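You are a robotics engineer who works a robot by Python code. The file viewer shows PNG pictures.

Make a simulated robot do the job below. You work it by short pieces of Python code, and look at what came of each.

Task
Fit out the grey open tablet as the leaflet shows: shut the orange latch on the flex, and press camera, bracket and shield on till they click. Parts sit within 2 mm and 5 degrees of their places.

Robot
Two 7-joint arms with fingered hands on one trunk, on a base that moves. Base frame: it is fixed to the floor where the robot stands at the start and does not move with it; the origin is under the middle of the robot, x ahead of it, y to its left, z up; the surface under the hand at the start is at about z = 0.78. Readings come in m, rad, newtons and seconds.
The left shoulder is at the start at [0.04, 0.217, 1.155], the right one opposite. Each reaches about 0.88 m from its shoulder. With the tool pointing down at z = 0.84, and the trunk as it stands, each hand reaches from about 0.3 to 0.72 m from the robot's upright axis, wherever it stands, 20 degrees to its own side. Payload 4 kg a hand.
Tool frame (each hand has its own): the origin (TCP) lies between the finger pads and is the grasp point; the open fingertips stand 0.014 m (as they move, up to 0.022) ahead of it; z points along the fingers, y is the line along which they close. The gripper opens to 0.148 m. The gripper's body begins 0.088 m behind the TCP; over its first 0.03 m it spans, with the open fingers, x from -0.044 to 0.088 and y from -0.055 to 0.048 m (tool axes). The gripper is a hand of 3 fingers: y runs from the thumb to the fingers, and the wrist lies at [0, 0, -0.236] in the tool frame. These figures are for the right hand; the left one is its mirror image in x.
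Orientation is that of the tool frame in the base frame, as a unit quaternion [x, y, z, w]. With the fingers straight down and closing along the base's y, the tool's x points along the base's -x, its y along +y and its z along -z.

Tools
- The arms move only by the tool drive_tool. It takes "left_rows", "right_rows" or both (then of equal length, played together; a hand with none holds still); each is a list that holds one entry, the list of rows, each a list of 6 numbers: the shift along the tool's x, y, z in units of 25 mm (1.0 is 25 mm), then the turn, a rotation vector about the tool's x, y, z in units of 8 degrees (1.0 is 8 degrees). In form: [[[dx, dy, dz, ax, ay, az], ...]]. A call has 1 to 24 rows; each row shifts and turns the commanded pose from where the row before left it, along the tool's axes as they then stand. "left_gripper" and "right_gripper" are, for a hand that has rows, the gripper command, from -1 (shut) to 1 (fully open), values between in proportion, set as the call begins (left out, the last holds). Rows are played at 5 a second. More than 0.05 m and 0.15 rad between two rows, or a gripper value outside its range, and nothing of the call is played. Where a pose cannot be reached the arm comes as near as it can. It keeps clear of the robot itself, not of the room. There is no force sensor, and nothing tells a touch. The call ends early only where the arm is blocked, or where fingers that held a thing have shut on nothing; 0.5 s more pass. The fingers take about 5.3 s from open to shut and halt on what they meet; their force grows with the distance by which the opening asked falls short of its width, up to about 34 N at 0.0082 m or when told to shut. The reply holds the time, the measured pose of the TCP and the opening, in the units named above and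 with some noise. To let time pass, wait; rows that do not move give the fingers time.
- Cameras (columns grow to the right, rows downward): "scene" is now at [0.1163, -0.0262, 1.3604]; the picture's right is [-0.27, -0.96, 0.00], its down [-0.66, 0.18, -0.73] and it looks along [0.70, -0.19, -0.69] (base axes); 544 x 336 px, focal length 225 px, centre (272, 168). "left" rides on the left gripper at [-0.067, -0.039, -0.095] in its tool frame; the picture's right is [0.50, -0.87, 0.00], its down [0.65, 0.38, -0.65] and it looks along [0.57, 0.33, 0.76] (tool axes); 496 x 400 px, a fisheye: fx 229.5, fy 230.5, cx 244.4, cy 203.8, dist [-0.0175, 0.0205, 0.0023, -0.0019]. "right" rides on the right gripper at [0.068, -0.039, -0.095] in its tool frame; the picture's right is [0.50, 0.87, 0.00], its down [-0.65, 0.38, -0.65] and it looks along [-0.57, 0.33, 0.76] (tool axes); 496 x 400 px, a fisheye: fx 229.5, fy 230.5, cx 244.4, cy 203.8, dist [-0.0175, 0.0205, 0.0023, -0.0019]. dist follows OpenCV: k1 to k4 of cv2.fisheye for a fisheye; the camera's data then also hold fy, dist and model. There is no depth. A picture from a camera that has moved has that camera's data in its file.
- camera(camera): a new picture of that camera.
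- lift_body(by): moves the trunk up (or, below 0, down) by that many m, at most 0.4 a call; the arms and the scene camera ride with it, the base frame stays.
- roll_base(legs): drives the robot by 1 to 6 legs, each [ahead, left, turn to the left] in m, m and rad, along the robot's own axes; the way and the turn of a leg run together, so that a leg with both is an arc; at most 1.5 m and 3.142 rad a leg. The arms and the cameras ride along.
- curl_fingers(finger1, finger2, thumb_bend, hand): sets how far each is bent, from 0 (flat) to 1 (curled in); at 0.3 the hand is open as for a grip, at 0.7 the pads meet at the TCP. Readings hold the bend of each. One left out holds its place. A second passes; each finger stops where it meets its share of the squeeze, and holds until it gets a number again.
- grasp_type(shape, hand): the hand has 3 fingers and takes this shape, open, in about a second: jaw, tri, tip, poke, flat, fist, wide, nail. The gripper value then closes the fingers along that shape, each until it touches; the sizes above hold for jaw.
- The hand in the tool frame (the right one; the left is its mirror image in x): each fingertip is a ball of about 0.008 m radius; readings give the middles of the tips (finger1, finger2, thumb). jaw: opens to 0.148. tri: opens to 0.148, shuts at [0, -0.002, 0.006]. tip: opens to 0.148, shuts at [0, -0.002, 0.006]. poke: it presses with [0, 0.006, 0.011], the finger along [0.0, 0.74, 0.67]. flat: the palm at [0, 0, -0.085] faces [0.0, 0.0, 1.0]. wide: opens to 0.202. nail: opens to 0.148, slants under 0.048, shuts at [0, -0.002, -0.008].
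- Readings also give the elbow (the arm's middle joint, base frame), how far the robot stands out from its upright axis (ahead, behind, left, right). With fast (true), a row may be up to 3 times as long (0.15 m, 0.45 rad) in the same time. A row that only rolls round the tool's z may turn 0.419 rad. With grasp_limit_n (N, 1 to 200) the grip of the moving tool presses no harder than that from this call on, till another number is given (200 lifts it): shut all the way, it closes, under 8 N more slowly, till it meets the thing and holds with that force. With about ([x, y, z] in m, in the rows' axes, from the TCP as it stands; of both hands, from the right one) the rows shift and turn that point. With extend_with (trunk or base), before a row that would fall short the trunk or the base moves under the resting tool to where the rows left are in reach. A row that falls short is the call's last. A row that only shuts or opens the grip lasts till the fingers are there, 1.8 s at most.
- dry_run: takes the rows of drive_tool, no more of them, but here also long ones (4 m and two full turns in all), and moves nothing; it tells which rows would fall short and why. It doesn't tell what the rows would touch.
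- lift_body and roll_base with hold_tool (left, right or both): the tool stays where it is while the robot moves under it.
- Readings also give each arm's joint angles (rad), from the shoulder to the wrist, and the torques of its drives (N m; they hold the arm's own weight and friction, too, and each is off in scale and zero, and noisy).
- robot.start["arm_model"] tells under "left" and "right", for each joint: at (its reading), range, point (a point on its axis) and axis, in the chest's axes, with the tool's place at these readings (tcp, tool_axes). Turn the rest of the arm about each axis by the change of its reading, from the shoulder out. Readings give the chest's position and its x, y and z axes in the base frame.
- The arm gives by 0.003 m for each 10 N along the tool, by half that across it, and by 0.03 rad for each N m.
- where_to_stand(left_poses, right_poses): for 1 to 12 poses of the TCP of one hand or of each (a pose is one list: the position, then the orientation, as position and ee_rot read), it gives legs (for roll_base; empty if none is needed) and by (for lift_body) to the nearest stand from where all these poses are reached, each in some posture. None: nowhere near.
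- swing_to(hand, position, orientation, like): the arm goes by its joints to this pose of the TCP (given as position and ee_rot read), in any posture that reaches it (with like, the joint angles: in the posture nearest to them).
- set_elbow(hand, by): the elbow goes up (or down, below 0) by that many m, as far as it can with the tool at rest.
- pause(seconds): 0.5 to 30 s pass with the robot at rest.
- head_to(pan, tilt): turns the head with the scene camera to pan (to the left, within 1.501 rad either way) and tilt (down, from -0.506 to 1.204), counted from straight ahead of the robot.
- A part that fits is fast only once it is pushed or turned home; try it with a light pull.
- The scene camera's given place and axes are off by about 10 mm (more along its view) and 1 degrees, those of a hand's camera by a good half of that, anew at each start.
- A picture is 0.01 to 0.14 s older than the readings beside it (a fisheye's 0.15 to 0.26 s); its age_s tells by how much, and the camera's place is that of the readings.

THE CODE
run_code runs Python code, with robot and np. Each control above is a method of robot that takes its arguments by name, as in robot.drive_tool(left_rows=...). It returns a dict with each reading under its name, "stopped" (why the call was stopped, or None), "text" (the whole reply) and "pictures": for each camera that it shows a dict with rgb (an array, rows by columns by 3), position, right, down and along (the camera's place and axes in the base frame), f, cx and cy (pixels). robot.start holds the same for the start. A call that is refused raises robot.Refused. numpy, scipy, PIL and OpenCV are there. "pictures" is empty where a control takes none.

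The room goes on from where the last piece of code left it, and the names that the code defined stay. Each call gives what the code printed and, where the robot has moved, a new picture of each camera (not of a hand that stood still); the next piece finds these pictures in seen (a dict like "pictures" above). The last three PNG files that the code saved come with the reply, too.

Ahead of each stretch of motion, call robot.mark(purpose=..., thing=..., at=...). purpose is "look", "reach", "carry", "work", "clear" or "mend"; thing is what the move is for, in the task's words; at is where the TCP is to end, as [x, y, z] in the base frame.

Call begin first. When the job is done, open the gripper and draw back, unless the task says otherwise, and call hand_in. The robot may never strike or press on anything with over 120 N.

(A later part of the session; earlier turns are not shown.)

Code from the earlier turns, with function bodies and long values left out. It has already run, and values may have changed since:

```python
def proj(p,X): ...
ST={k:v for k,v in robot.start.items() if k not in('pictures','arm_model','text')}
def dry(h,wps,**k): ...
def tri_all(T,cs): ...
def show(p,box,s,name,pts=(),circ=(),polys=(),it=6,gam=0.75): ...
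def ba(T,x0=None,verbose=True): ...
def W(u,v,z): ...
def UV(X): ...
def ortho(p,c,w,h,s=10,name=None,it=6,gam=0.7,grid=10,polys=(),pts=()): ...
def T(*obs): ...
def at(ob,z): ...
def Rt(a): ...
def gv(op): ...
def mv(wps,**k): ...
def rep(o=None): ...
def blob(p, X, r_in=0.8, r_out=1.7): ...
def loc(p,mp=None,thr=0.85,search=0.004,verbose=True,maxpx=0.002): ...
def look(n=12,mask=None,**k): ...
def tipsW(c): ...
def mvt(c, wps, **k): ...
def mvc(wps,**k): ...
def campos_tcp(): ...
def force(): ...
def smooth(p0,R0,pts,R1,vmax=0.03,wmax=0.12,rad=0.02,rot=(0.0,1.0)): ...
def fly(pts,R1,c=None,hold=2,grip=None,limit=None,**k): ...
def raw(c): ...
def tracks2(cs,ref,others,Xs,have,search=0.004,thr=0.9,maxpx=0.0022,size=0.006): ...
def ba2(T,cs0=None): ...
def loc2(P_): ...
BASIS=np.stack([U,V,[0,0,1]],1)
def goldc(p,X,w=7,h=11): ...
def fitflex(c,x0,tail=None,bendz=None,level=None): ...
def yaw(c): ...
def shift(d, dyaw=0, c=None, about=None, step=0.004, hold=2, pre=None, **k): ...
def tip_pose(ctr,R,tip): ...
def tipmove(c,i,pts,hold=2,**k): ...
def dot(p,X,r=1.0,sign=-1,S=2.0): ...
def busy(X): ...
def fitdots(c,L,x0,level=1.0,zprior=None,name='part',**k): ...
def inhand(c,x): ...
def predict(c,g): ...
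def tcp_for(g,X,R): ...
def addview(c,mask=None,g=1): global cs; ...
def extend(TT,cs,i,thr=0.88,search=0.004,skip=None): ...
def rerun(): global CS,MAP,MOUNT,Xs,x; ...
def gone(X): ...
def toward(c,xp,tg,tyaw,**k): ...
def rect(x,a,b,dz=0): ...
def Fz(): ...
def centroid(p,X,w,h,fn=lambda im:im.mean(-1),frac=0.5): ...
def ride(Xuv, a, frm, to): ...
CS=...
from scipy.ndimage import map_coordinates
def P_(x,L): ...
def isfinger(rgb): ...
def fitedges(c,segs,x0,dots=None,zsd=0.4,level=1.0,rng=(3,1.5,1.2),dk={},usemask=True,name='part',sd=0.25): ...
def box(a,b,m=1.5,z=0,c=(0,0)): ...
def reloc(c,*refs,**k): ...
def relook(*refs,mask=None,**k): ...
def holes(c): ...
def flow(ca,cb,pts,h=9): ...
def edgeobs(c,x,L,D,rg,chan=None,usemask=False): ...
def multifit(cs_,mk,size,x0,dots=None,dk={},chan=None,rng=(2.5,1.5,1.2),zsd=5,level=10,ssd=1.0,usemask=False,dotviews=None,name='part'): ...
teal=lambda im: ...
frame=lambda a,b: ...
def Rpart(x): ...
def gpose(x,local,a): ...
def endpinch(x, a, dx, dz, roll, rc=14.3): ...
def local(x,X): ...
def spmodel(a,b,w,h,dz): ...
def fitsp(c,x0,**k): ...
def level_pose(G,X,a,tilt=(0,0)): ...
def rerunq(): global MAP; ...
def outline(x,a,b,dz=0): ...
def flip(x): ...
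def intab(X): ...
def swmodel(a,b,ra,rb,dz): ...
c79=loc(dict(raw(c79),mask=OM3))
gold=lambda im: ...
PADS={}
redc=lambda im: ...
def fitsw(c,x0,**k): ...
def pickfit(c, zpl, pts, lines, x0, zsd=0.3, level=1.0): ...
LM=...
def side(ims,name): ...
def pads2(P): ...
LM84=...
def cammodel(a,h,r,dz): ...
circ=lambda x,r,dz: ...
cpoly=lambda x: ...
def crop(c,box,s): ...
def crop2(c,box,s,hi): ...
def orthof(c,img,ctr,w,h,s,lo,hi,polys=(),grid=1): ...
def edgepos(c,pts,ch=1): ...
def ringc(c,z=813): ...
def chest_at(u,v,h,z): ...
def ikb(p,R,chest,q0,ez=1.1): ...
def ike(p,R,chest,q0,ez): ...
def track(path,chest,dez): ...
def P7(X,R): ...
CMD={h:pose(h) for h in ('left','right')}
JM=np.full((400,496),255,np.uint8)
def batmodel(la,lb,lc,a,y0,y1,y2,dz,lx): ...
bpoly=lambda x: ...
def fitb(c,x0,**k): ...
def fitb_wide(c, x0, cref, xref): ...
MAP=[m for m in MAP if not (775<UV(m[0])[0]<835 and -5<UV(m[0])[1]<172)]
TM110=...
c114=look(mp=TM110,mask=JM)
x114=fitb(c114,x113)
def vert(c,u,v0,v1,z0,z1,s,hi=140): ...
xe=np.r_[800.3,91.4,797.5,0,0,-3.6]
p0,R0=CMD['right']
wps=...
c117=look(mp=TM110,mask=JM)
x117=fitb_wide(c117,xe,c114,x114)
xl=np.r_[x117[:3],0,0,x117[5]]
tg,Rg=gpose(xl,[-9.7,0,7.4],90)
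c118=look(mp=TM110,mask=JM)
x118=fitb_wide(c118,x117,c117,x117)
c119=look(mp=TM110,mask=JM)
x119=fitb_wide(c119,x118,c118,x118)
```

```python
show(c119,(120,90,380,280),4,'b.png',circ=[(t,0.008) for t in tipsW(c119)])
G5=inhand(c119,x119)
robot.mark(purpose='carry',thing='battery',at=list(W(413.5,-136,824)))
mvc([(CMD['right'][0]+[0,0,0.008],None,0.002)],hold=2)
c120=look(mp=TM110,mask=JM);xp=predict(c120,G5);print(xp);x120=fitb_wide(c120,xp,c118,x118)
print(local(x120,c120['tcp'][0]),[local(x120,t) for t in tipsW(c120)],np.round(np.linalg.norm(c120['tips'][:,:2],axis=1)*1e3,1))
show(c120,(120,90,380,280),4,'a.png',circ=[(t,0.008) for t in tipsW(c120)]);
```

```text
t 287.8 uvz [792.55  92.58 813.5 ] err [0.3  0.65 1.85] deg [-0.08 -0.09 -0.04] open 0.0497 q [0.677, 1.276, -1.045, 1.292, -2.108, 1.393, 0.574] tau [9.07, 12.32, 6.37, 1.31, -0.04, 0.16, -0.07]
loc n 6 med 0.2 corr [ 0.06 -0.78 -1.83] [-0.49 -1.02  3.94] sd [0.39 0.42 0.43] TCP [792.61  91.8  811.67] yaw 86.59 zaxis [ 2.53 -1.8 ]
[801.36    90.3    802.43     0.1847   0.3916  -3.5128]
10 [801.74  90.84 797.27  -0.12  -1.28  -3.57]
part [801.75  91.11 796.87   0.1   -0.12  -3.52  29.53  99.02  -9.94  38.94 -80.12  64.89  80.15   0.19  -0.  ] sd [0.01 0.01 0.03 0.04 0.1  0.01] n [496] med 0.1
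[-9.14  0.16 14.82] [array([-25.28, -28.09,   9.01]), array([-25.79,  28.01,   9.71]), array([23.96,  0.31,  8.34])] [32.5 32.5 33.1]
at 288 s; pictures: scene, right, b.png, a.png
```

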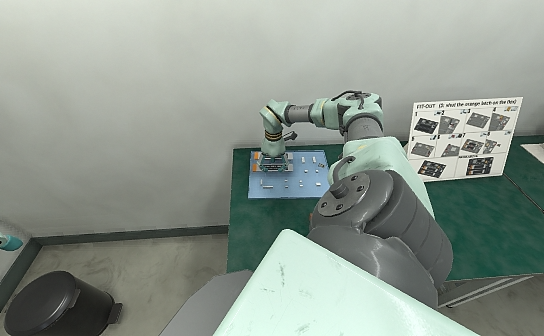

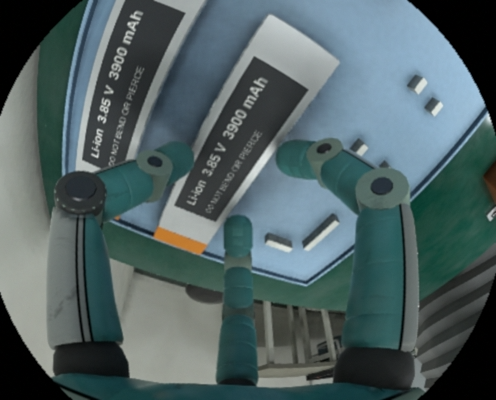

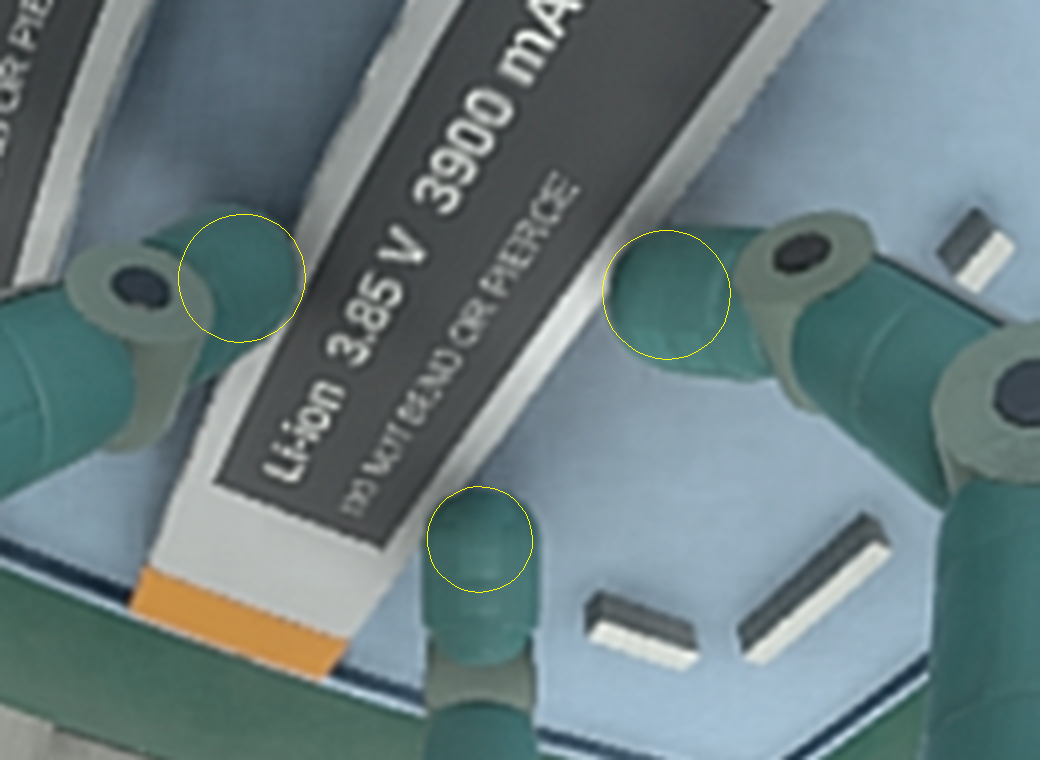

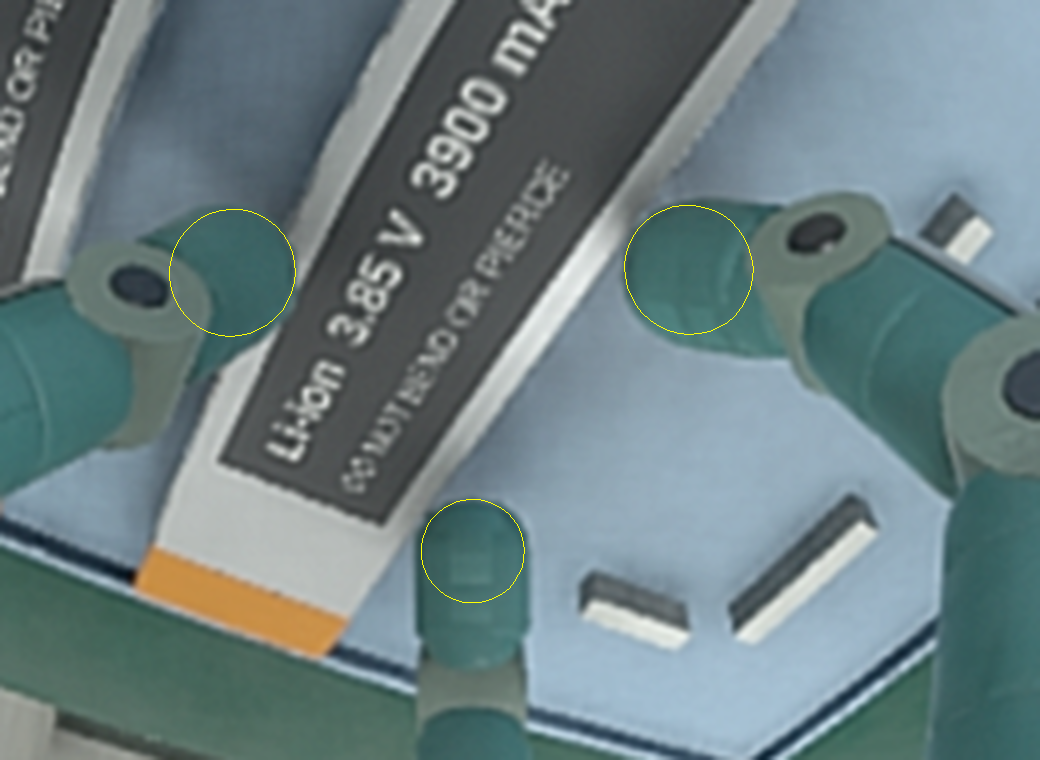

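```python
xl=np.r_[x120[:3],0,0,x120[5]]
tg,Rg=gpose(xl,[-10.2,0,4.0],90)
robot.mark(purpose='mend',thing='battery',at=list(W(*tg)))
CMD['right']=(c120['tcp'][0].copy(),c120['tcp'][1].copy())
mvc([(W(tg[0],tg[1],tg[2]+10),Rg,0.0008),(W(*tg),Rg,0.0026)],grip=gv(0.0645),hold=2)
c121=look(mp=TM110,mask=JM);x121=fitb_wide(c121,x120,c118,x118)
print(local(x121,c121['tcp'][0]),[local(x121,t) for t in tipsW(c121)],np.round(np.linalg.norm(c121['tips'][:,:2],axis=1)*1e3,1))
show(c121,(120,0,380,280),4,'a.png',circ=[(t,0.008) for t in tipsW(c121)]);
```

```text
t 289.4 uvz [791.92  92.16 801.5 ] err [0.34 0.42 0.63] deg [-0.08 -0.09 -0.77] open 0.065 q [0.661, 1.258, -1.045, 1.269, -2.103, 1.37, 0.581] tau [8.07, 12.47, 6.53, 1.35, 0.0, 0.03, -0.05]
loc n 6 med 0.2 corr [-0.17 -0.17  0.37] [1.   0.06 3.48] sd [0.39 0.41 0.41] TCP [791.75  91.99 801.87] yaw 85.90 zaxis [ 1.43 -0.32]
10 [801.27  91.32 796.35   0.44   0.56  -3.64]
part [801.39  91.23 796.47   0.33   0.26  -3.69  29.53  99.02  -9.94  38.94 -80.12  64.89  80.15   0.19   0.  ] sd [0.01 0.01 0.03 0.03 0.09 0.01] n [524] med 0.1
[-9.7   0.16  5.35] [array([-29.6 , -33.63,  -0.18]), array([-29.72,  34.17,  -0.37]), array([30.54,  0.15, -0.79])] [39.2 39.5 40.2]
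at 289 s; pictures: scene, right, a.png
```

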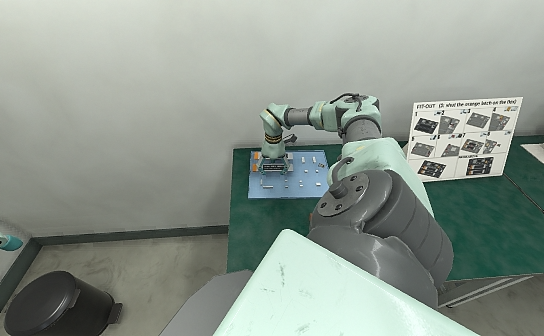

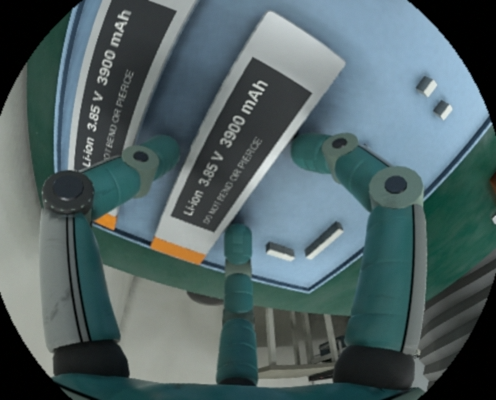

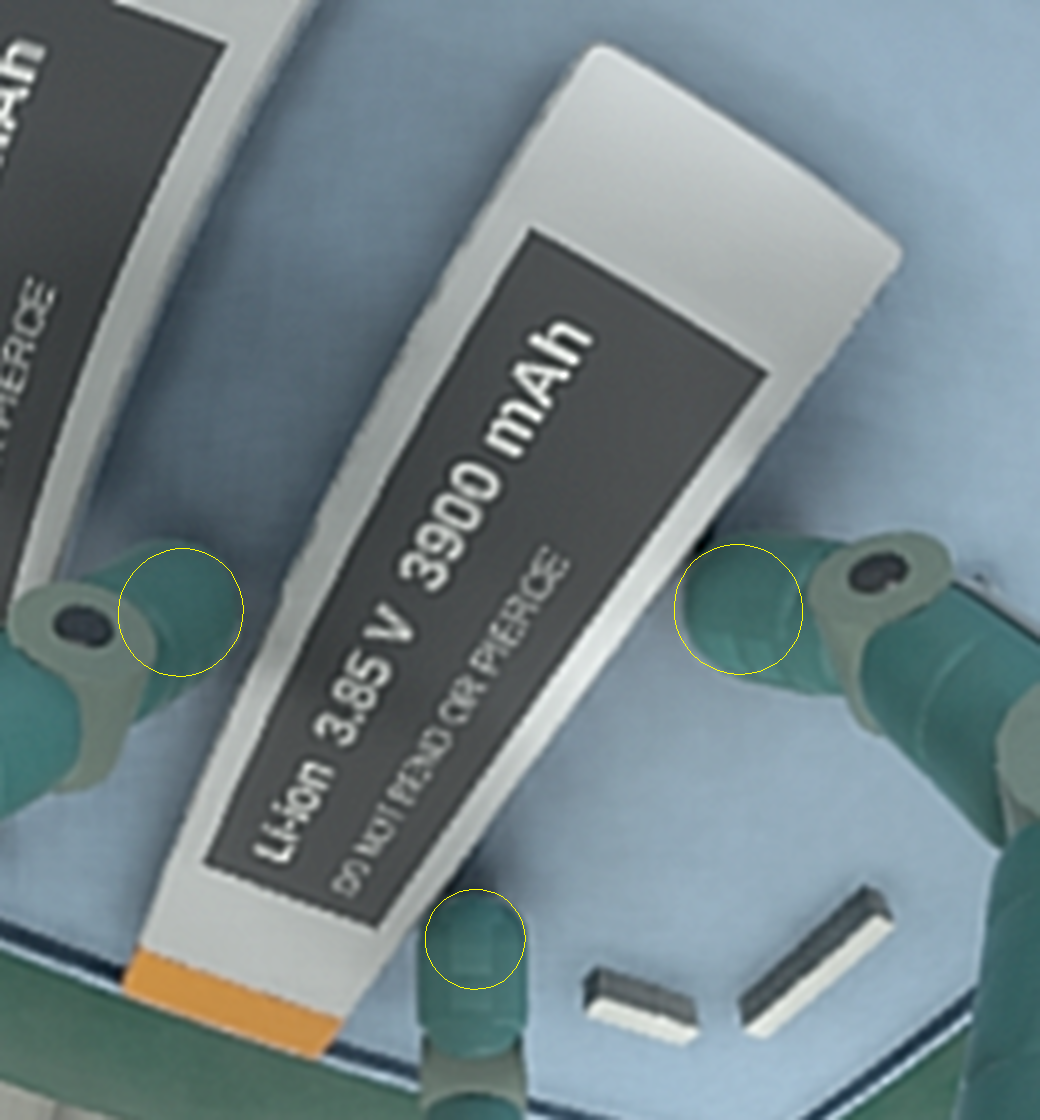

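```python
shift((0,0,-1.0),0.4,hold=0)
mvc([],grip=gv(0.044),limit=6,hold=2)
c122=look(mp=TM110,mask=JM);x122=fitb_wide(c122,x121,c118,x118)
print(local(x122,c122['tcp'][0]),[local(x122,t) for t in tipsW(c122)],np.round(np.linalg.norm(c122['tips'][:,:2],axis=1)*1e3,1))
show(c122,(120,0,380,280),4,'a.png',circ=[(t,0.008) for t in tipsW(c122)]);
```

```text
t 289.9 uvz [790.7   91.62 801.3 ] err [-0.88 -0.11  1.43] deg [-0.17  0.15 -0.6 ] open 0.065 q [0.661, 1.257, -1.045, 1.267, -2.103, 1.37, 0.574] tau [8.99, 12.43, 6.2, 1.31, 0.07, 0.05, -0.11]
t 291.5 uvz [790.68  91.72 801.1 ] err [-0.9  -0.01  1.23] deg [-0.17  0.15 -0.6 ] open 0.0525 q [0.661, 1.257, -1.045, 1.267, -2.103, 1.37, 0.572] tau [8.96, 12.85, 6.7, 1.09, 0.01, 0.02, -0.06]
loc n 5 med 0.21 corr [ 0.89  0.56 -0.91] [ 0.7  -0.55  2.04] sd [0.39 0.42 0.4 ] TCP [791.56  92.28 800.19] yaw 86.39 zaxis [-2.1 -2.3]
10 [800.87  90.66 796.21   0.96   2.3   -3.66]
part [801.13  90.56 796.56   0.4    1.05  -3.74  29.53  99.02  -9.94  38.94 -80.12  64.89  80.15   0.19   0.  ] sd [0.01 0.01 0.03 0.03 0.1  0.01] n [481] med 0.1
[-9.72  1.1   3.44] [array([-25.97, -24.78,  -1.53]), array([-26.  ,  25.53,  -1.64]), array([25.97,  0.75, -1.36])] [30.6 29.4 35.6]
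at 292 s; pictures: scene, right, a.png
```

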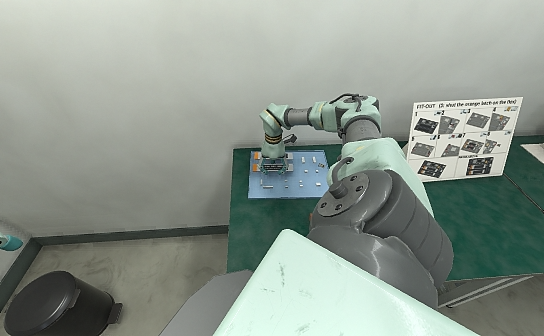

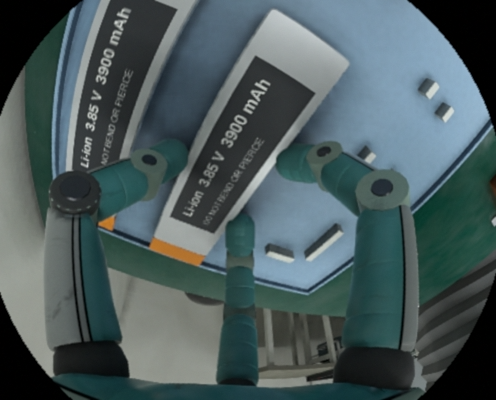

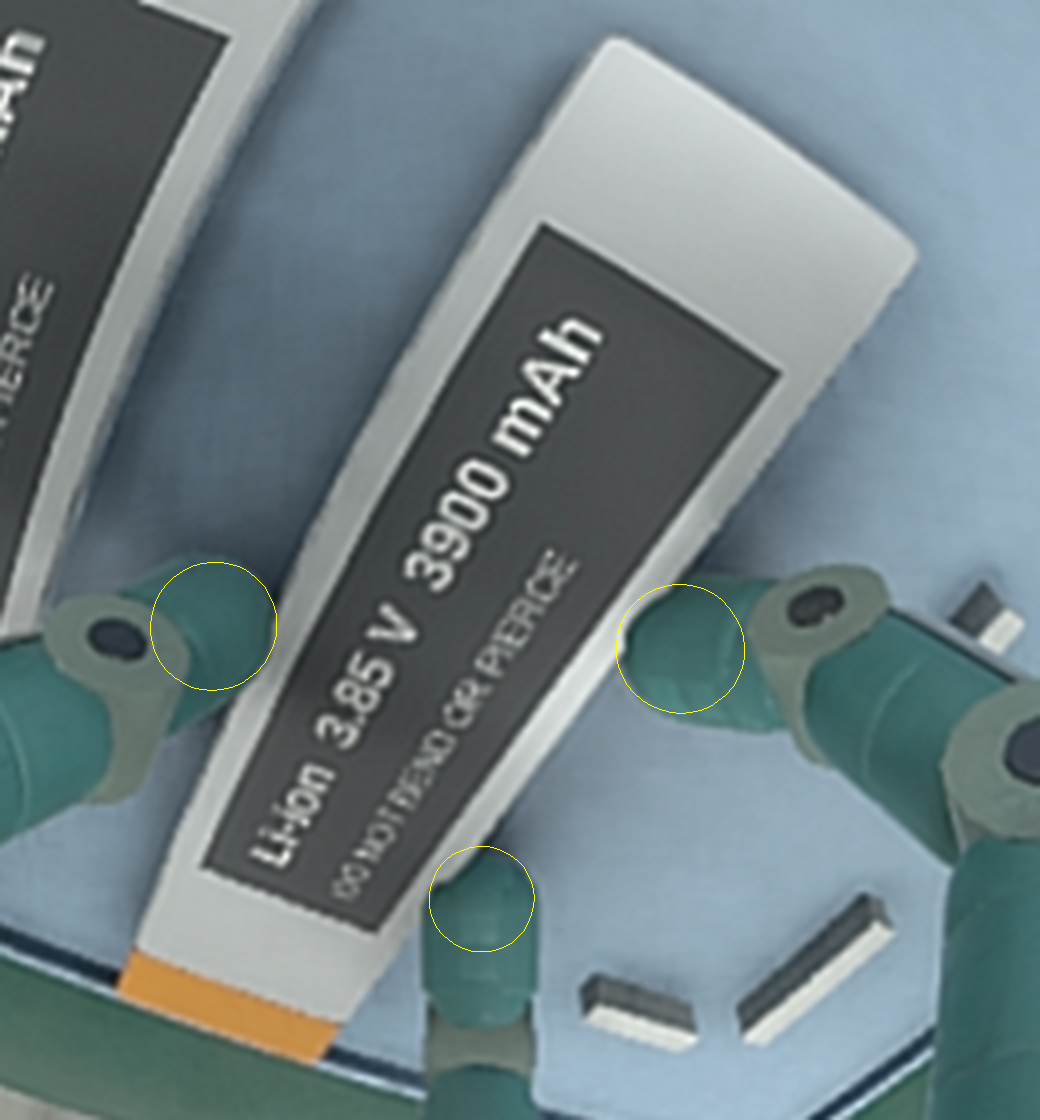

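```python
G5=inhand(c122,x122)
robot.mark(purpose='carry',thing='battery',at=list(W(412.7,-136.5,822)))
mvc([(CMD['right'][0]+[0,0,0.004],None,0.002),(CMD['right'][0]+[0,0,0.012],None,0.004)],hold=2)
c123=look(mp=TM110,mask=JM);xp=predict(c123,G5);print(xp);x123=fitb_wide(c123,xp,c118,x118)
print(local(x123,c123['tcp'][0]),[local(x123,t) for t in tipsW(c123)],np.round(np.linalg.norm(c123['tips'][:,:2],axis=1)*1e3,1))
```

```text
t 293.0 uvz [791.06  92.4  812.7 ] err [-0.52  0.67  0.83] deg [-0.17  0.15 -0.6 ] open 0.0528 q [0.675, 1.276, -1.045, 1.293, -2.107, 1.393, 0.574] tau [9.31, 13.41, 6.64, 1.56, -0.01, 0.09, -0.02]
loc n 6 med 0.17 corr [ 0.68 -0.68 -1.11] [ 0.52 -0.77  4.07] sd [0.38 0.41 0.43] TCP [791.74  91.72 811.59] yaw 86.51 zaxis [-1.87 -2.49]
[801.31    90.03   807.97     0.3872   1.0408  -3.6256]
10 [801.24  90.21 807.68   0.87   2.78  -3.37]
part [801.46  90.08 807.89   0.22   1.19  -3.49  29.53  99.02  -9.94  38.94 -80.12  64.89  80.15   0.19  -0.  ] sd [0.01 0.01 0.03 0.03 0.1  0.01] n [471] med 0.12
[-9.88  1.06  3.49] [array([-25.81, -23.86,  -0.29]), array([-25.9 ,  25.03,  -1.14]), array([25.82,  0.63, -1.22])] [29.6 28.9 35.6]
at 293 s; pictures: scene, right
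```

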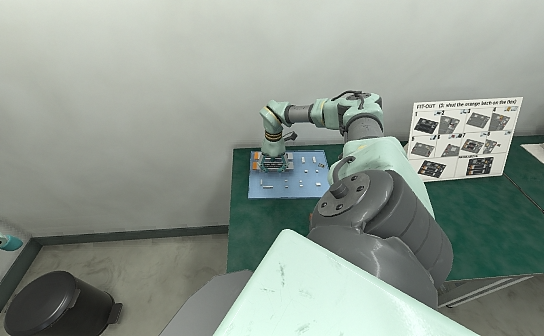

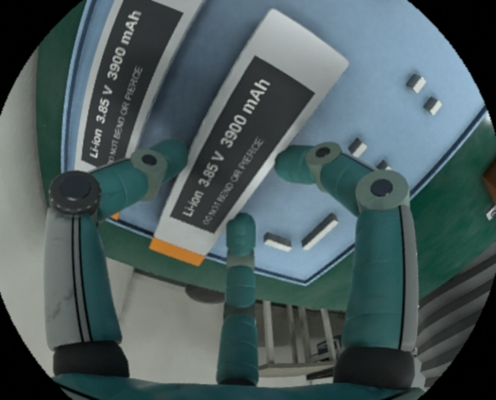

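```python
G5=inhand(c123,x123)
BAY1=np.array([422.4,-136.6]);BAY2=np.array([476.4,-136.6])
CMD['right']=(c123['tcp'][0].copy()+[0,0,0.001],c123['tcp'][1].copy());p0=UV(CMD['right'][0])
for B,tilt in ((BAY1,(-2,4)),(BAY2,(-2,0))):
    tg,Rg=level_pose(G5,(*B,834),0,tilt);tl,Rl=level_pose(G5,(*B,820),0,(-4.7,5.8) if tilt[1] else (-4.7,-1.5))
    pts=[(p0[0]-15,p0[1]-8,842),(tg[0]+25,tg[1]+15,846),tg]
    wps=smooth(*CMD['right'],[W(*p) for p in pts],Rg,vmax=0.04,rad=0.025)
    print(tg);o=dry('right',wps+[(W(*tl),Rl)],step=0.049,astep=0.149)
```

```text
(np.float64(412.79), np.float64(-135.41), np.float64(838.13))
19 every row is in reach
right fingertips at the last pose, as now bent (base frame): [[0.36, -0.23, 0.823], [0.369, -0.182, 0.818], [0.415, -0.215, 0.815]]
(np.float64(466.52), np.float64(-135.42), np.float64(837.45))
17 every row is in reach
right fingertips at the last pose, as now bent (base frame): [[0.412, -0.24, 0.82], [0.422, -0.192, 0.815], [0.468, -0.225, 0.818]]
at 293 s; pictures: scene
```

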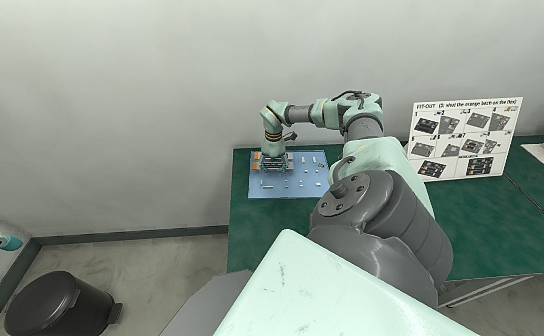

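```python
tg,Rg=level_pose(G5,(*BAY1,834),0,(-4,5))
pts=[(p0[0]-15,p0[1]-8,842),(tg[0]+25,tg[1]+15,847),tg]
fly(pts,Rg,vmax=0.035,rad=0.025,hold=3)
LMA=[m for m in MAP if intab(m[0])]+LM+LM84
c124=look(mp=LMA,mask=JM,thr=0.85);xp=predict(c124,G5);print(xp);x124=fitb_wide(c124,xp,c118,x118)
ortho(c124,(470,-155,809.6),270,190,5,'a.png');
```

```text
t 298.2 uvz [ 411.31 -134.14  839.8 ] err [-1.55  1.13  1.54] deg [0.34 0.13 0.02] open 0.0521 q [1.127, 2.065, -2.477, 2.47, -2.866, 0.913, 1.471] tau [-5.48, 4.95, 1.83, 3.5, 0.07, 0.18, -0.01]
loc n 43 med 0.4 corr [ 0.71 -0.48 -1.07] [1.78 0.05 3.45] sd [0.08 0.09 0.14] TCP [ 412.02 -134.62  838.73] yaw 90.43 zaxis [-69.96 -67.51]
[ 421.55   -135.88    834.44     -3.5726    5.121     0.0837]
10 [ 421.42 -135.7   834.03   -3.11    6.36    0.1 ]
part [ 421.71 -135.95  834.57   -3.38    5.05    0.03   29.53   99.02   -9.94   38.94  -80.12   64.89   80.15    0.19   -0.  ] sd [0.01 0.01 0.03 0.03 0.09 0.01] n [498] med 0.11
at 298 s; pictures: scene, right, a.png
```

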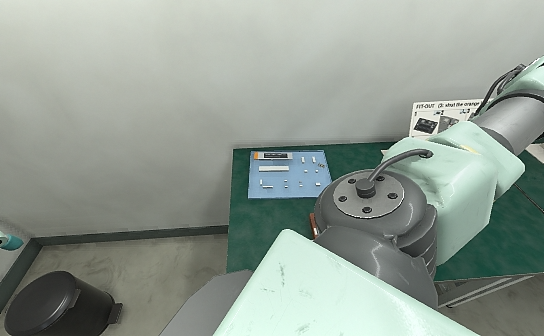

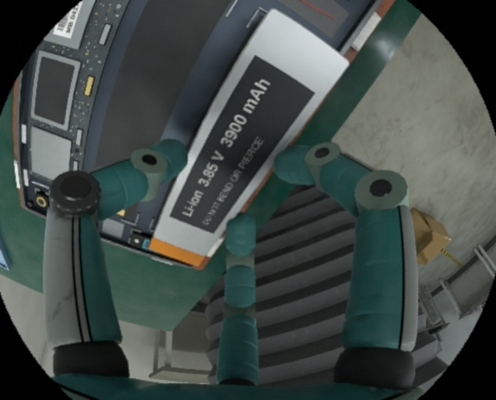

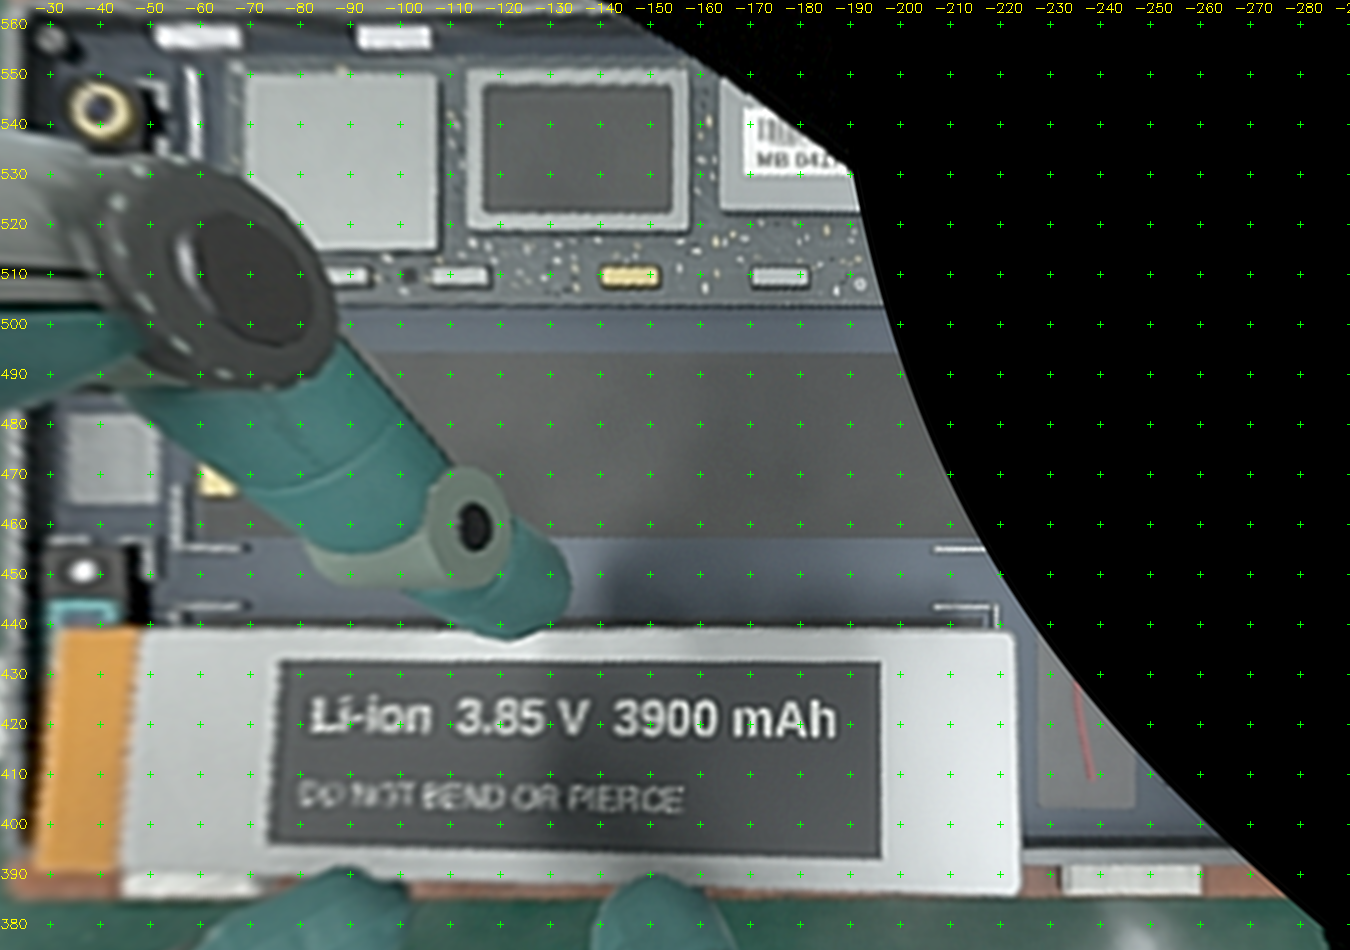

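```python
a=ortho(c124,(455,-55,807.5),50,50,13,grid=5,polys=[rect(np.r_[PADS['b2'],0,0,0],6,6),rect(np.r_[473.6,-40.7,807.5,0,0,0],17.6,17.6)])
b=ortho(c124,(445,-210,809.6),50,50,13,grid=5)
side([a,b],'a.png')
side([ortho(c79,(455,-55,807.5),50,50,13,grid=5,polys=[rect(np.r_[PADS['b2'],0,0,0],6,6),rect(np.r_[473.6,-40.7,807.5,0,0,0],17.6,17.6)]),ortho(CS[18],(445,-210,809.6),50,50,13,grid=5)],'b.png')
def ridge(c,A,B,half=2.5,ch=None):
    # offset of a bright line from segment A-B (to its left)
    A=np.array(A,float);B=np.array(B,float);d=(B-A)/np.linalg.norm(B-A);n=np.array([-d[1],d[0],0]);s_=np.arange(-half,half+.01,0.05)
    X=(A+np.linspace(0,1,25)[:,None]*(B-A))[:,None]+s_[None,:,None]*n;uv=proj(c,X@BASIS.T*1e-3)
    g=map_coordinates(c['rgb'].astype(np.float32).mean(-1),[uv[...,1],uv[...,0]],order=3).mean(0);g=g-np.linspace(g[0],g[-1],len(g));w=np.clip(g-g.max()*0.4,0,None)
    return np.round(((A+B)/2+n*(w@s_)/w.sum())[:2],2)
for c in (c124,CS[18],CS[2]):
    print([ridge(c,(u,v0,809.3),(u,v1,809.3)) for u in (443.5,455.3) for v0,v1 in ((-60,-67),(-208,-214))],ridge(c,(439.8,-219,809.3),(442,-219,809.3),2))
```

```text
[array([443.61, -63.5 ]), array([ 443.56, -211.  ]), array([455.43, -63.5 ]), array([ 455.2, -211. ])] [ 440.9  -219.37]
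code194:10: RuntimeWarning: invalid value encountered in divide
  return np.round(((A+B)/2+n*(w@s_)/w.sum())[:2],2)
[array([nan, nan]), array([ 443.47, -211.  ]), array([nan, nan]), array([ 455.1, -211. ])] [ 440.9  -218.75]
[array([443.53, -63.5 ]), array([ 443.47, -211.  ]), array([455.28, -63.5 ]), array([ 455., -211.])] [nan nan]
at 298 s; pictures: a.png, b.png
```

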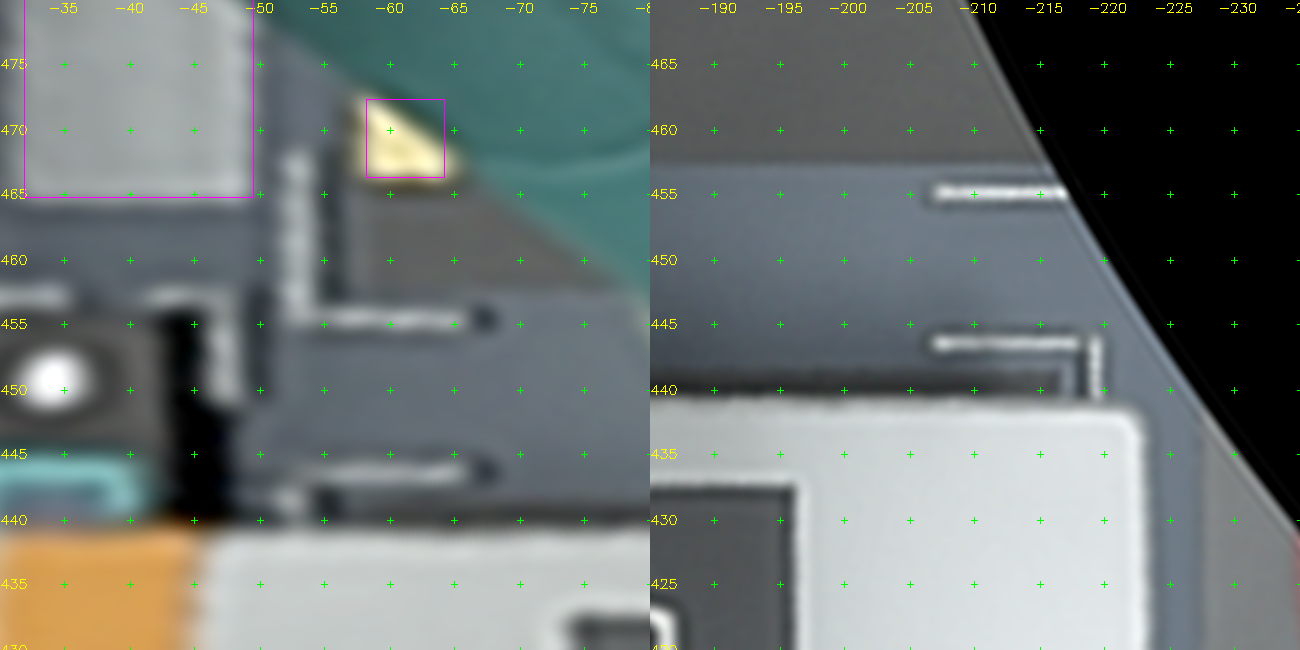

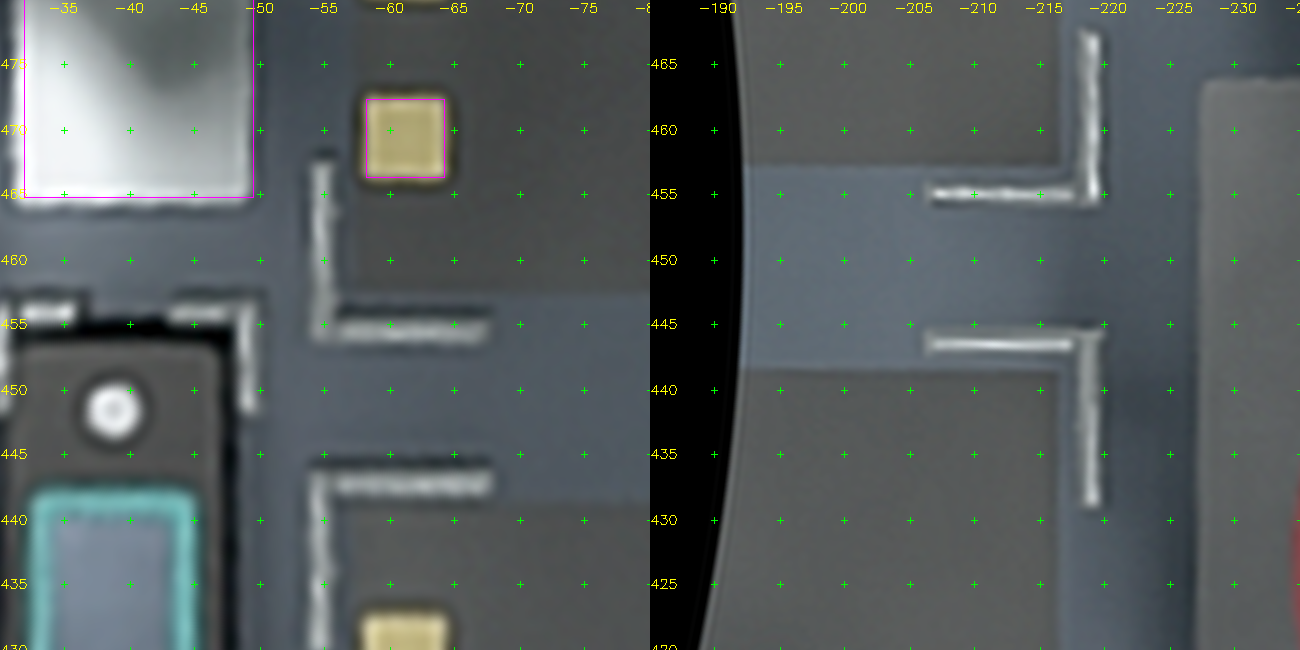

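```python
G5=inhand(c124,x124);TL=np.array([local(x124,t) for t in tipsW(c124)]);print(TL)
def corner_pose(L,X,tilt,yaw=0):
    x=np.r_[0,0,0,tilt,yaw].astype(float);x[:3]=np.array(X)-P_(x,L)[0];return x
for tilt in ((-4,5),(-4.5,6),(-4,7),(-3.5,7),(-5,6)):
    x=corner_pose([19.7,80.15,-4.5],(442.3,-57.05,807.7),tilt);print(tilt,np.round(x[:3],2),np.round(P_(x,TL),1).tolist(),np.round(P_(x,[[-19.7,80.15,-4.5],[19.7,-80.5,-4.5],[-19.7,-80.5,-4.5]]),1).tolist())
```

```text
[[-25.87 -23.88  -0.31]
 [-26.13  25.02  -1.33]
 [ 25.67   0.8   -1.39]]
(-4, 5) [ 423.31 -136.63  819.47] [[397.6, -160.4, 823.1], [397.1, -111.7, 818.7], [448.8, -136.0, 815.8]] [[403.0, -56.9, 811.1], [442.8, -217.3, 818.9], [403.5, -217.2, 822.3]]
(-4.5, 6) [ 423.51 -136.52  820.5 ] [[397.8, -160.2, 824.8], [397.3, -111.6, 819.9], [448.9, -135.9, 816.4]] [[403.1, -56.9, 811.8], [443.0, -217.2, 820.3], [403.8, -217.0, 824.4]]
(-4, 7) [ 423.64 -136.61  820.13] [[398.0, -160.3, 824.6], [397.4, -111.6, 820.3], [448.9, -136.0, 815.6]] [[403.2, -56.9, 812.5], [443.0, -217.3, 818.9], [403.9, -217.1, 823.7]]
(-3.5, 7) [ 423.59 -136.7   819.44] [[398.0, -160.5, 823.7], [397.4, -111.7, 819.8], [448.9, -136.1, 814.9]] [[403.2, -56.9, 812.5], [442.9, -217.4, 817.5], [403.8, -217.3, 822.3]]
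(-5, 6) [ 423.54 -136.41  821.19] [[397.9, -160.1, 825.7], [397.3, -111.5, 820.4], [448.9, -135.9, 817.1]] [[403.1, -56.9, 811.8], [443.0, -217.1, 821.7], [403.8, -216.9, 825.8]]
at 298 s; pictures: none, as the robot has not moved
```

```python
LC=[19.7,80.15,-4.5];TILT=(-4.6,7)
LM124=[(X,c124) for X,uv in c124['ob'] if np.linalg.norm(proj(c124,X)-uv)<1.2]+[(W(*p),c124) for p in [(455.2,-208,809.2),(455.4,-67,809.2),(455.4,-56,809.2),(508,-192,809.2),(509.5,-171,810),(509.5,-181,810),(509.5,-141,810),(509.5,-151,810),(509.5,-117,810),(390,-234,811),(390,-259,811),(405,-246,807.5),(410,-237.5,807.5),(465,-49,807.5),(465,-33,807.5)]]
xt=corner_pose(LC,(442.2,-57.1,811),TILT);tg,Rg=level_pose(G5,xt[:3],0,TILT)
fly([(tg[0],tg[1],tg[2]+5),tg],Rg,c=c124,vmax=0.005,rad=0.003,hold=3)
c125=look(mp=LM124,mask=JM);xp=predict(c125,G5);print(xp);x125=fitb(c125,xp)
print(P_(x125,[LC,[19.7,-80.5,-4.5]]),[UV(t) for t in tipsW(c125)])
side([ortho(c125,(435,-60,809.2),50,50,13,grid=5),ortho(c125,(435,-212,809.2),50,50,13,grid=5)],'a.png')
```

```text
t 299.7 uvz [ 414.69 -134.83  828.4 ] err [ 0.65  0.28 -0.32] deg [-0.35 -0.3  -0.25] open 0.0521 q [1.138, 2.005, -2.484, 2.433, -2.82, 0.922, 1.477] tau [-4.61, 5.28, 2.0, 3.51, 0.12, 0.13, -0.07]
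loc n 43 med 0.06 corr [ 0.39 -0.33  0.12] [1.65 1.51 4.1 ] sd [0.05 0.05 0.09] TCP [ 415.09 -135.15  828.52] yaw 90.52 zaxis [-99.99 -93.01]
[ 424.65   -136.6     824.1      -4.8312    6.7957   -0.3243]
part [ 424.61 -136.61  824.1    -4.87    6.85    0.05   29.53   99.02   -9.94   38.94  -80.12   64.89   80.15    0.19    0.  ] sd [0.01 0.01 0.02 0.03 0.09 0.01] n [515] med 0.11
[[ 443.1584  -57.2084  810.521 ]
 [ 444.1184 -217.2804  824.1027]] [array([ 399.03, -160.28,  828.86]), array([ 398.43, -111.64,  823.75]), array([ 449.97, -136.07,  819.63])]
at 300 s; pictures: scene, right, a.png
```

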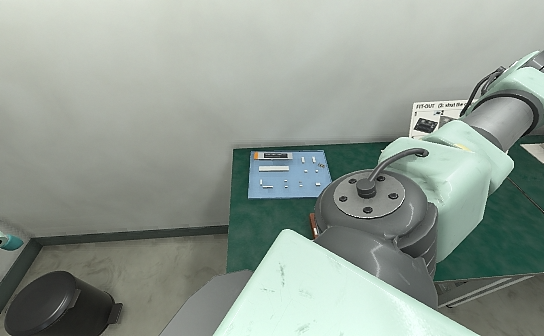

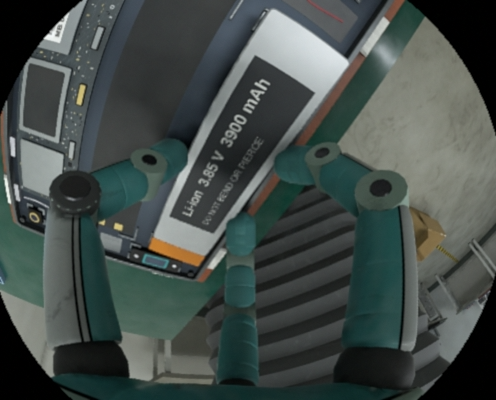

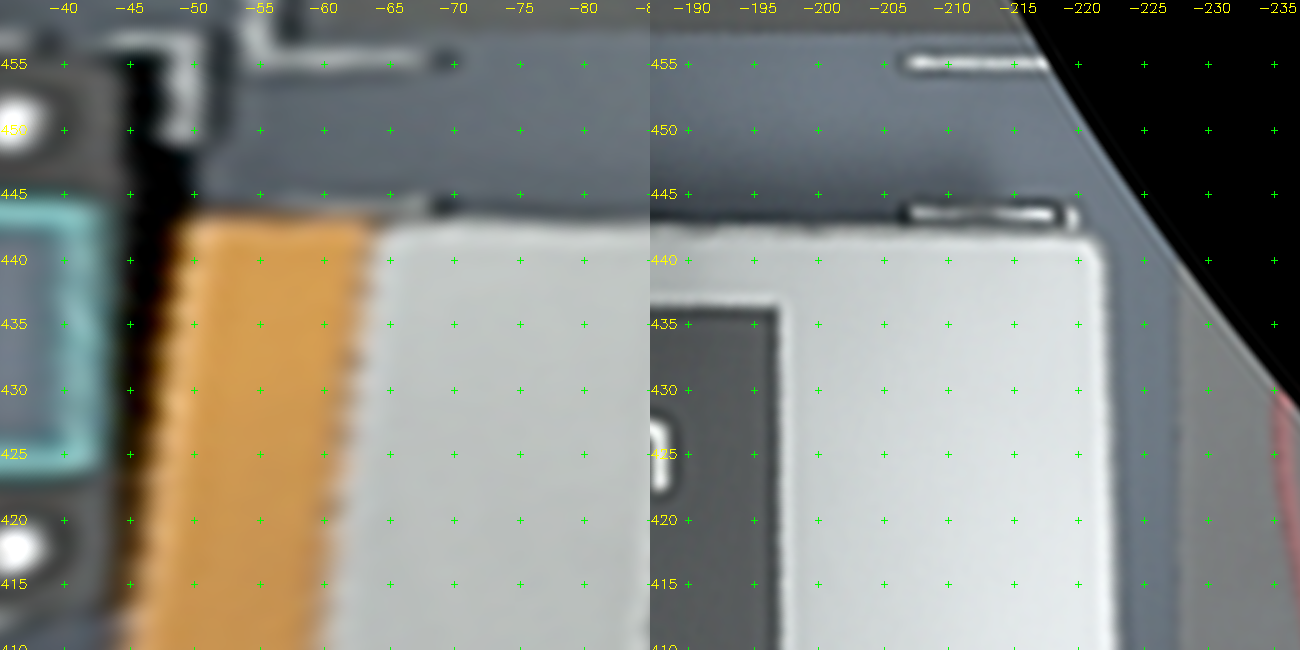

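```python
TAU0=np.array(ST['right_joint torques']);G5=inhand(c125,x125)
cl=P_(x125,LC)[0]
shift((442.1-cl[0],-57.1-cl[1],-2.7),-0.45,c=c125,about=cl,pre=2.7,step=0.0011,hold=2)
c126=look(mp=LM124,mask=JM);xp=predict(c126,G5);print(xp,Fz());x126=fitb(c126,xp)
print(P_(x126,[LC,[19.7,-80.5,-4.5]]),[UV(t) for t in tipsW(c126)])
side([ortho(c126,(435,-60,809.2),50,50,13,grid=5),ortho(c126,(435,-212,809.2),50,50,13,grid=5)],'a.png')
```

```text
t 301.0 uvz [ 411.32 -134.24  826.7 ] err [-2.09  0.58  0.88] deg [ 0.01  0.23 -0.22] open 0.0522 q [1.152, 2.004, -2.503, 2.431, -2.826, 0.918, 1.489] tau [-5.21, 5.36, 2.11, 3.21, 0.16, 0.13, -0.09]
loc n 40 med 0.06 corr [ 1.36 -0.8  -0.09] [ 0.21 -0.76  2.81] sd [0.05 0.07 0.1 ] TCP [ 412.69 -135.04  826.61] yaw 90.03 zaxis [-104.11  -91.68]
[ 422.19   -136.58    822.16     -4.7635    7.0934   -0.7433] [-0.4  1.  -1.2]
part [ 422.22 -136.68  822.32   -4.38    7.13   -0.33   29.53   99.02   -9.94   38.94  -80.12   64.89   80.15    0.19   -0.  ] sd [0.01 0.01 0.03 0.03 0.09 0.01] n [511] med 0.1
[[ 441.2841  -57.317   809.2689]
 [ 441.1306 -217.4914  821.6203]] [array([ 396.41, -160.02,  827.  ]), array([ 397.13, -112.48,  822.02]), array([ 447.53, -136.26,  817.61])]
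at 301 s; pictures: scene, a.png
```

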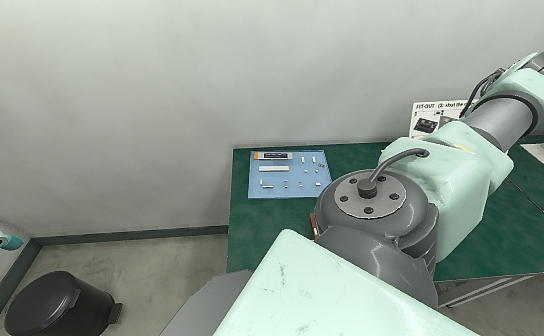

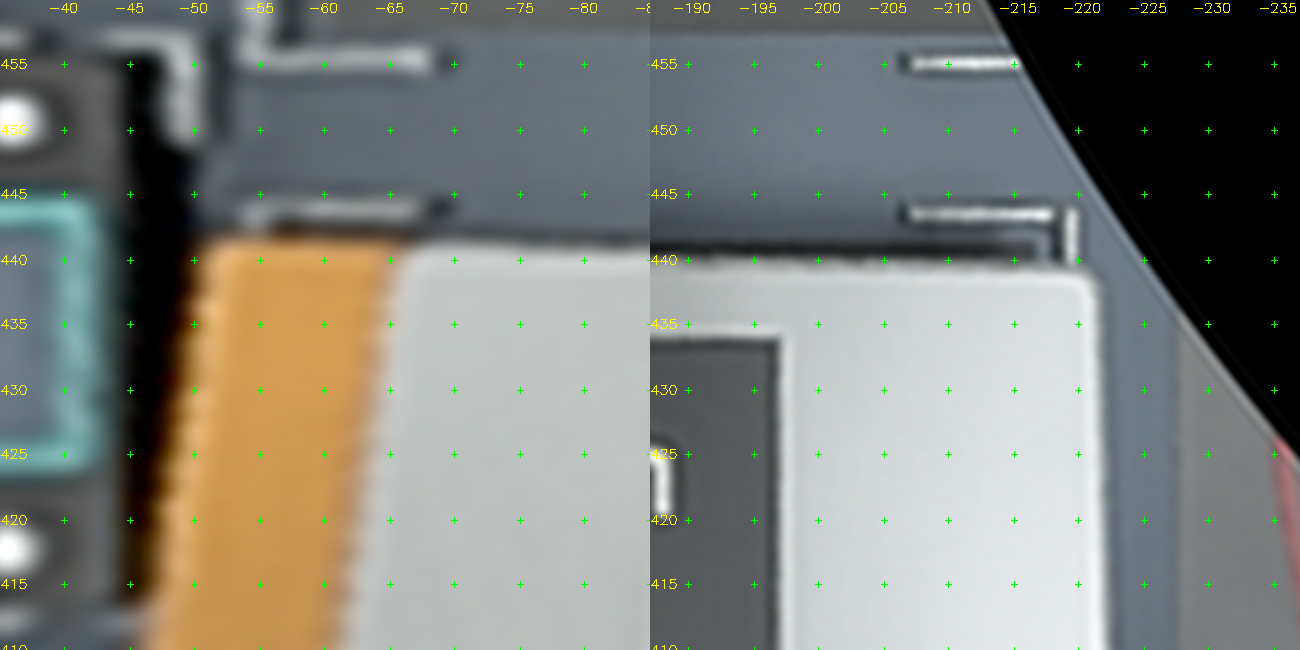

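```python
shift((0.8,0,0),hold=2)
c127=look(mp=LM124,mask=JM);xp=predict(c127,G5);print(xp,Fz());x127=fitb(c127,xp)
print(P_(x127,[LC,[19.7,-80.5,-4.5]]),[UV(t) for t in tipsW(c127)])
```

```text
t 301.7 uvz [ 413.19 -133.89  826.5 ] err [-1.02  0.93  0.68] deg [ 0.01  0.23 -0.22] open 0.0522 q [1.15, 2.002, -2.498, 2.429, -2.82, 0.918, 1.487] tau [-5.08, 4.58, 1.91, 3.62, 0.03, 0.28, -0.05]
loc n 42 med 0.05 corr [ 0.64 -1.02 -0.15] [ 0.84 -0.45  3.02] sd [0.04 0.05 0.09] TCP [ 413.84 -134.91  826.35] yaw 90.04 zaxis [-104.39  -91.08]
[ 423.34   -136.44    821.9      -4.7292    7.1093   -0.7269] [ 1.1 -0.4  2.4]
part [ 423.31 -136.54  822.08   -4.32    7.17   -0.17   29.53   99.02   -9.94   38.94  -80.12   64.89   80.15    0.19    0.  ] sd [0.01 0.01 0.03 0.03 0.09 0.01] n [525] med 0.11
[[ 442.1609  -57.1103  809.1344]
 [ 442.4389 -217.3023  821.2536]] [array([ 397.57, -159.89,  826.73]), array([ 398.27, -112.34,  821.78]), array([ 448.68, -136.11,  817.34])]
at 302 s; pictures: scene
```

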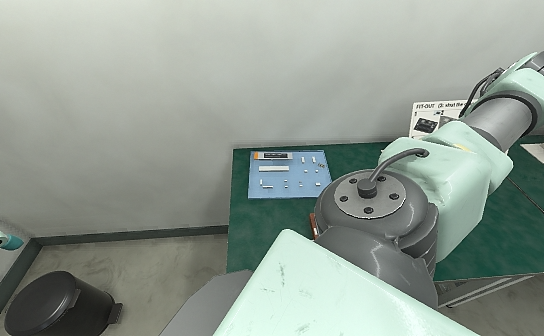

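```python
robot.mark(purpose='clear',thing='battery',at=list(W(420,-131,845)))
mvc([],grip=gv(0.063),hold=2)
c128=look(mp=LM124,mask=JM);x128=fitb_wide(c128,np.r_[422.4,-137.1,811.9,0,0,0],c118,x118)
print(P_(x128,[[19.7,80.15,0],[-19.7,80.15,0],[19.7,-80.5,0],[-19.7,-80.5,0]]))
ortho(c128,(425,-137,811.8),200,70,7,'a.png');
side([ortho(c128,(423,-60,809.2),50,56,13,grid=5),ortho(c128,(423,-212,809.2),50,56,13,grid=5)],'b.png')
```

```text
t 303.4 uvz [ 413.27 -133.77  827.  ] err [-0.94  1.05  1.18] deg [ 0.04 -0.1  -0.28] open 0.0594 q [1.148, 2.004, -2.494, 2.429, -2.82, 0.918, 1.485] tau [-5.1, 5.55, 2.28, 4.03, 0.24, -0.11, -0.08]
loc n 42 med 0.07 corr [ 0.89 -1.09 -0.29] [-0.01  3.55  4.09] sd [0.04 0.05 0.09] TCP [ 414.16 -134.87  826.71] yaw 90.04 zaxis [-102.65  -91.4 ]
10 [ 423.45 -136.09  814.89   -0.56   -2.     -1.9 ]
part [ 423.35 -135.98  814.75    0.18    0.51   -2.09   29.53   99.02   -9.94   38.94  -80.12   64.89   80.15    0.19    0.  ] sd [0.01 0.01 0.03 0.03 0.07 0.01] n [584] med 0.1
[[ 445.9564  -56.6003  814.8055]
 [ 406.5841  -55.1652  815.1588]
 [ 440.1006 -217.1429  814.3446]
 [ 400.7284 -215.7078  814.6979]]
at 303 s; pictures: scene, right, a.png, b.png
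```

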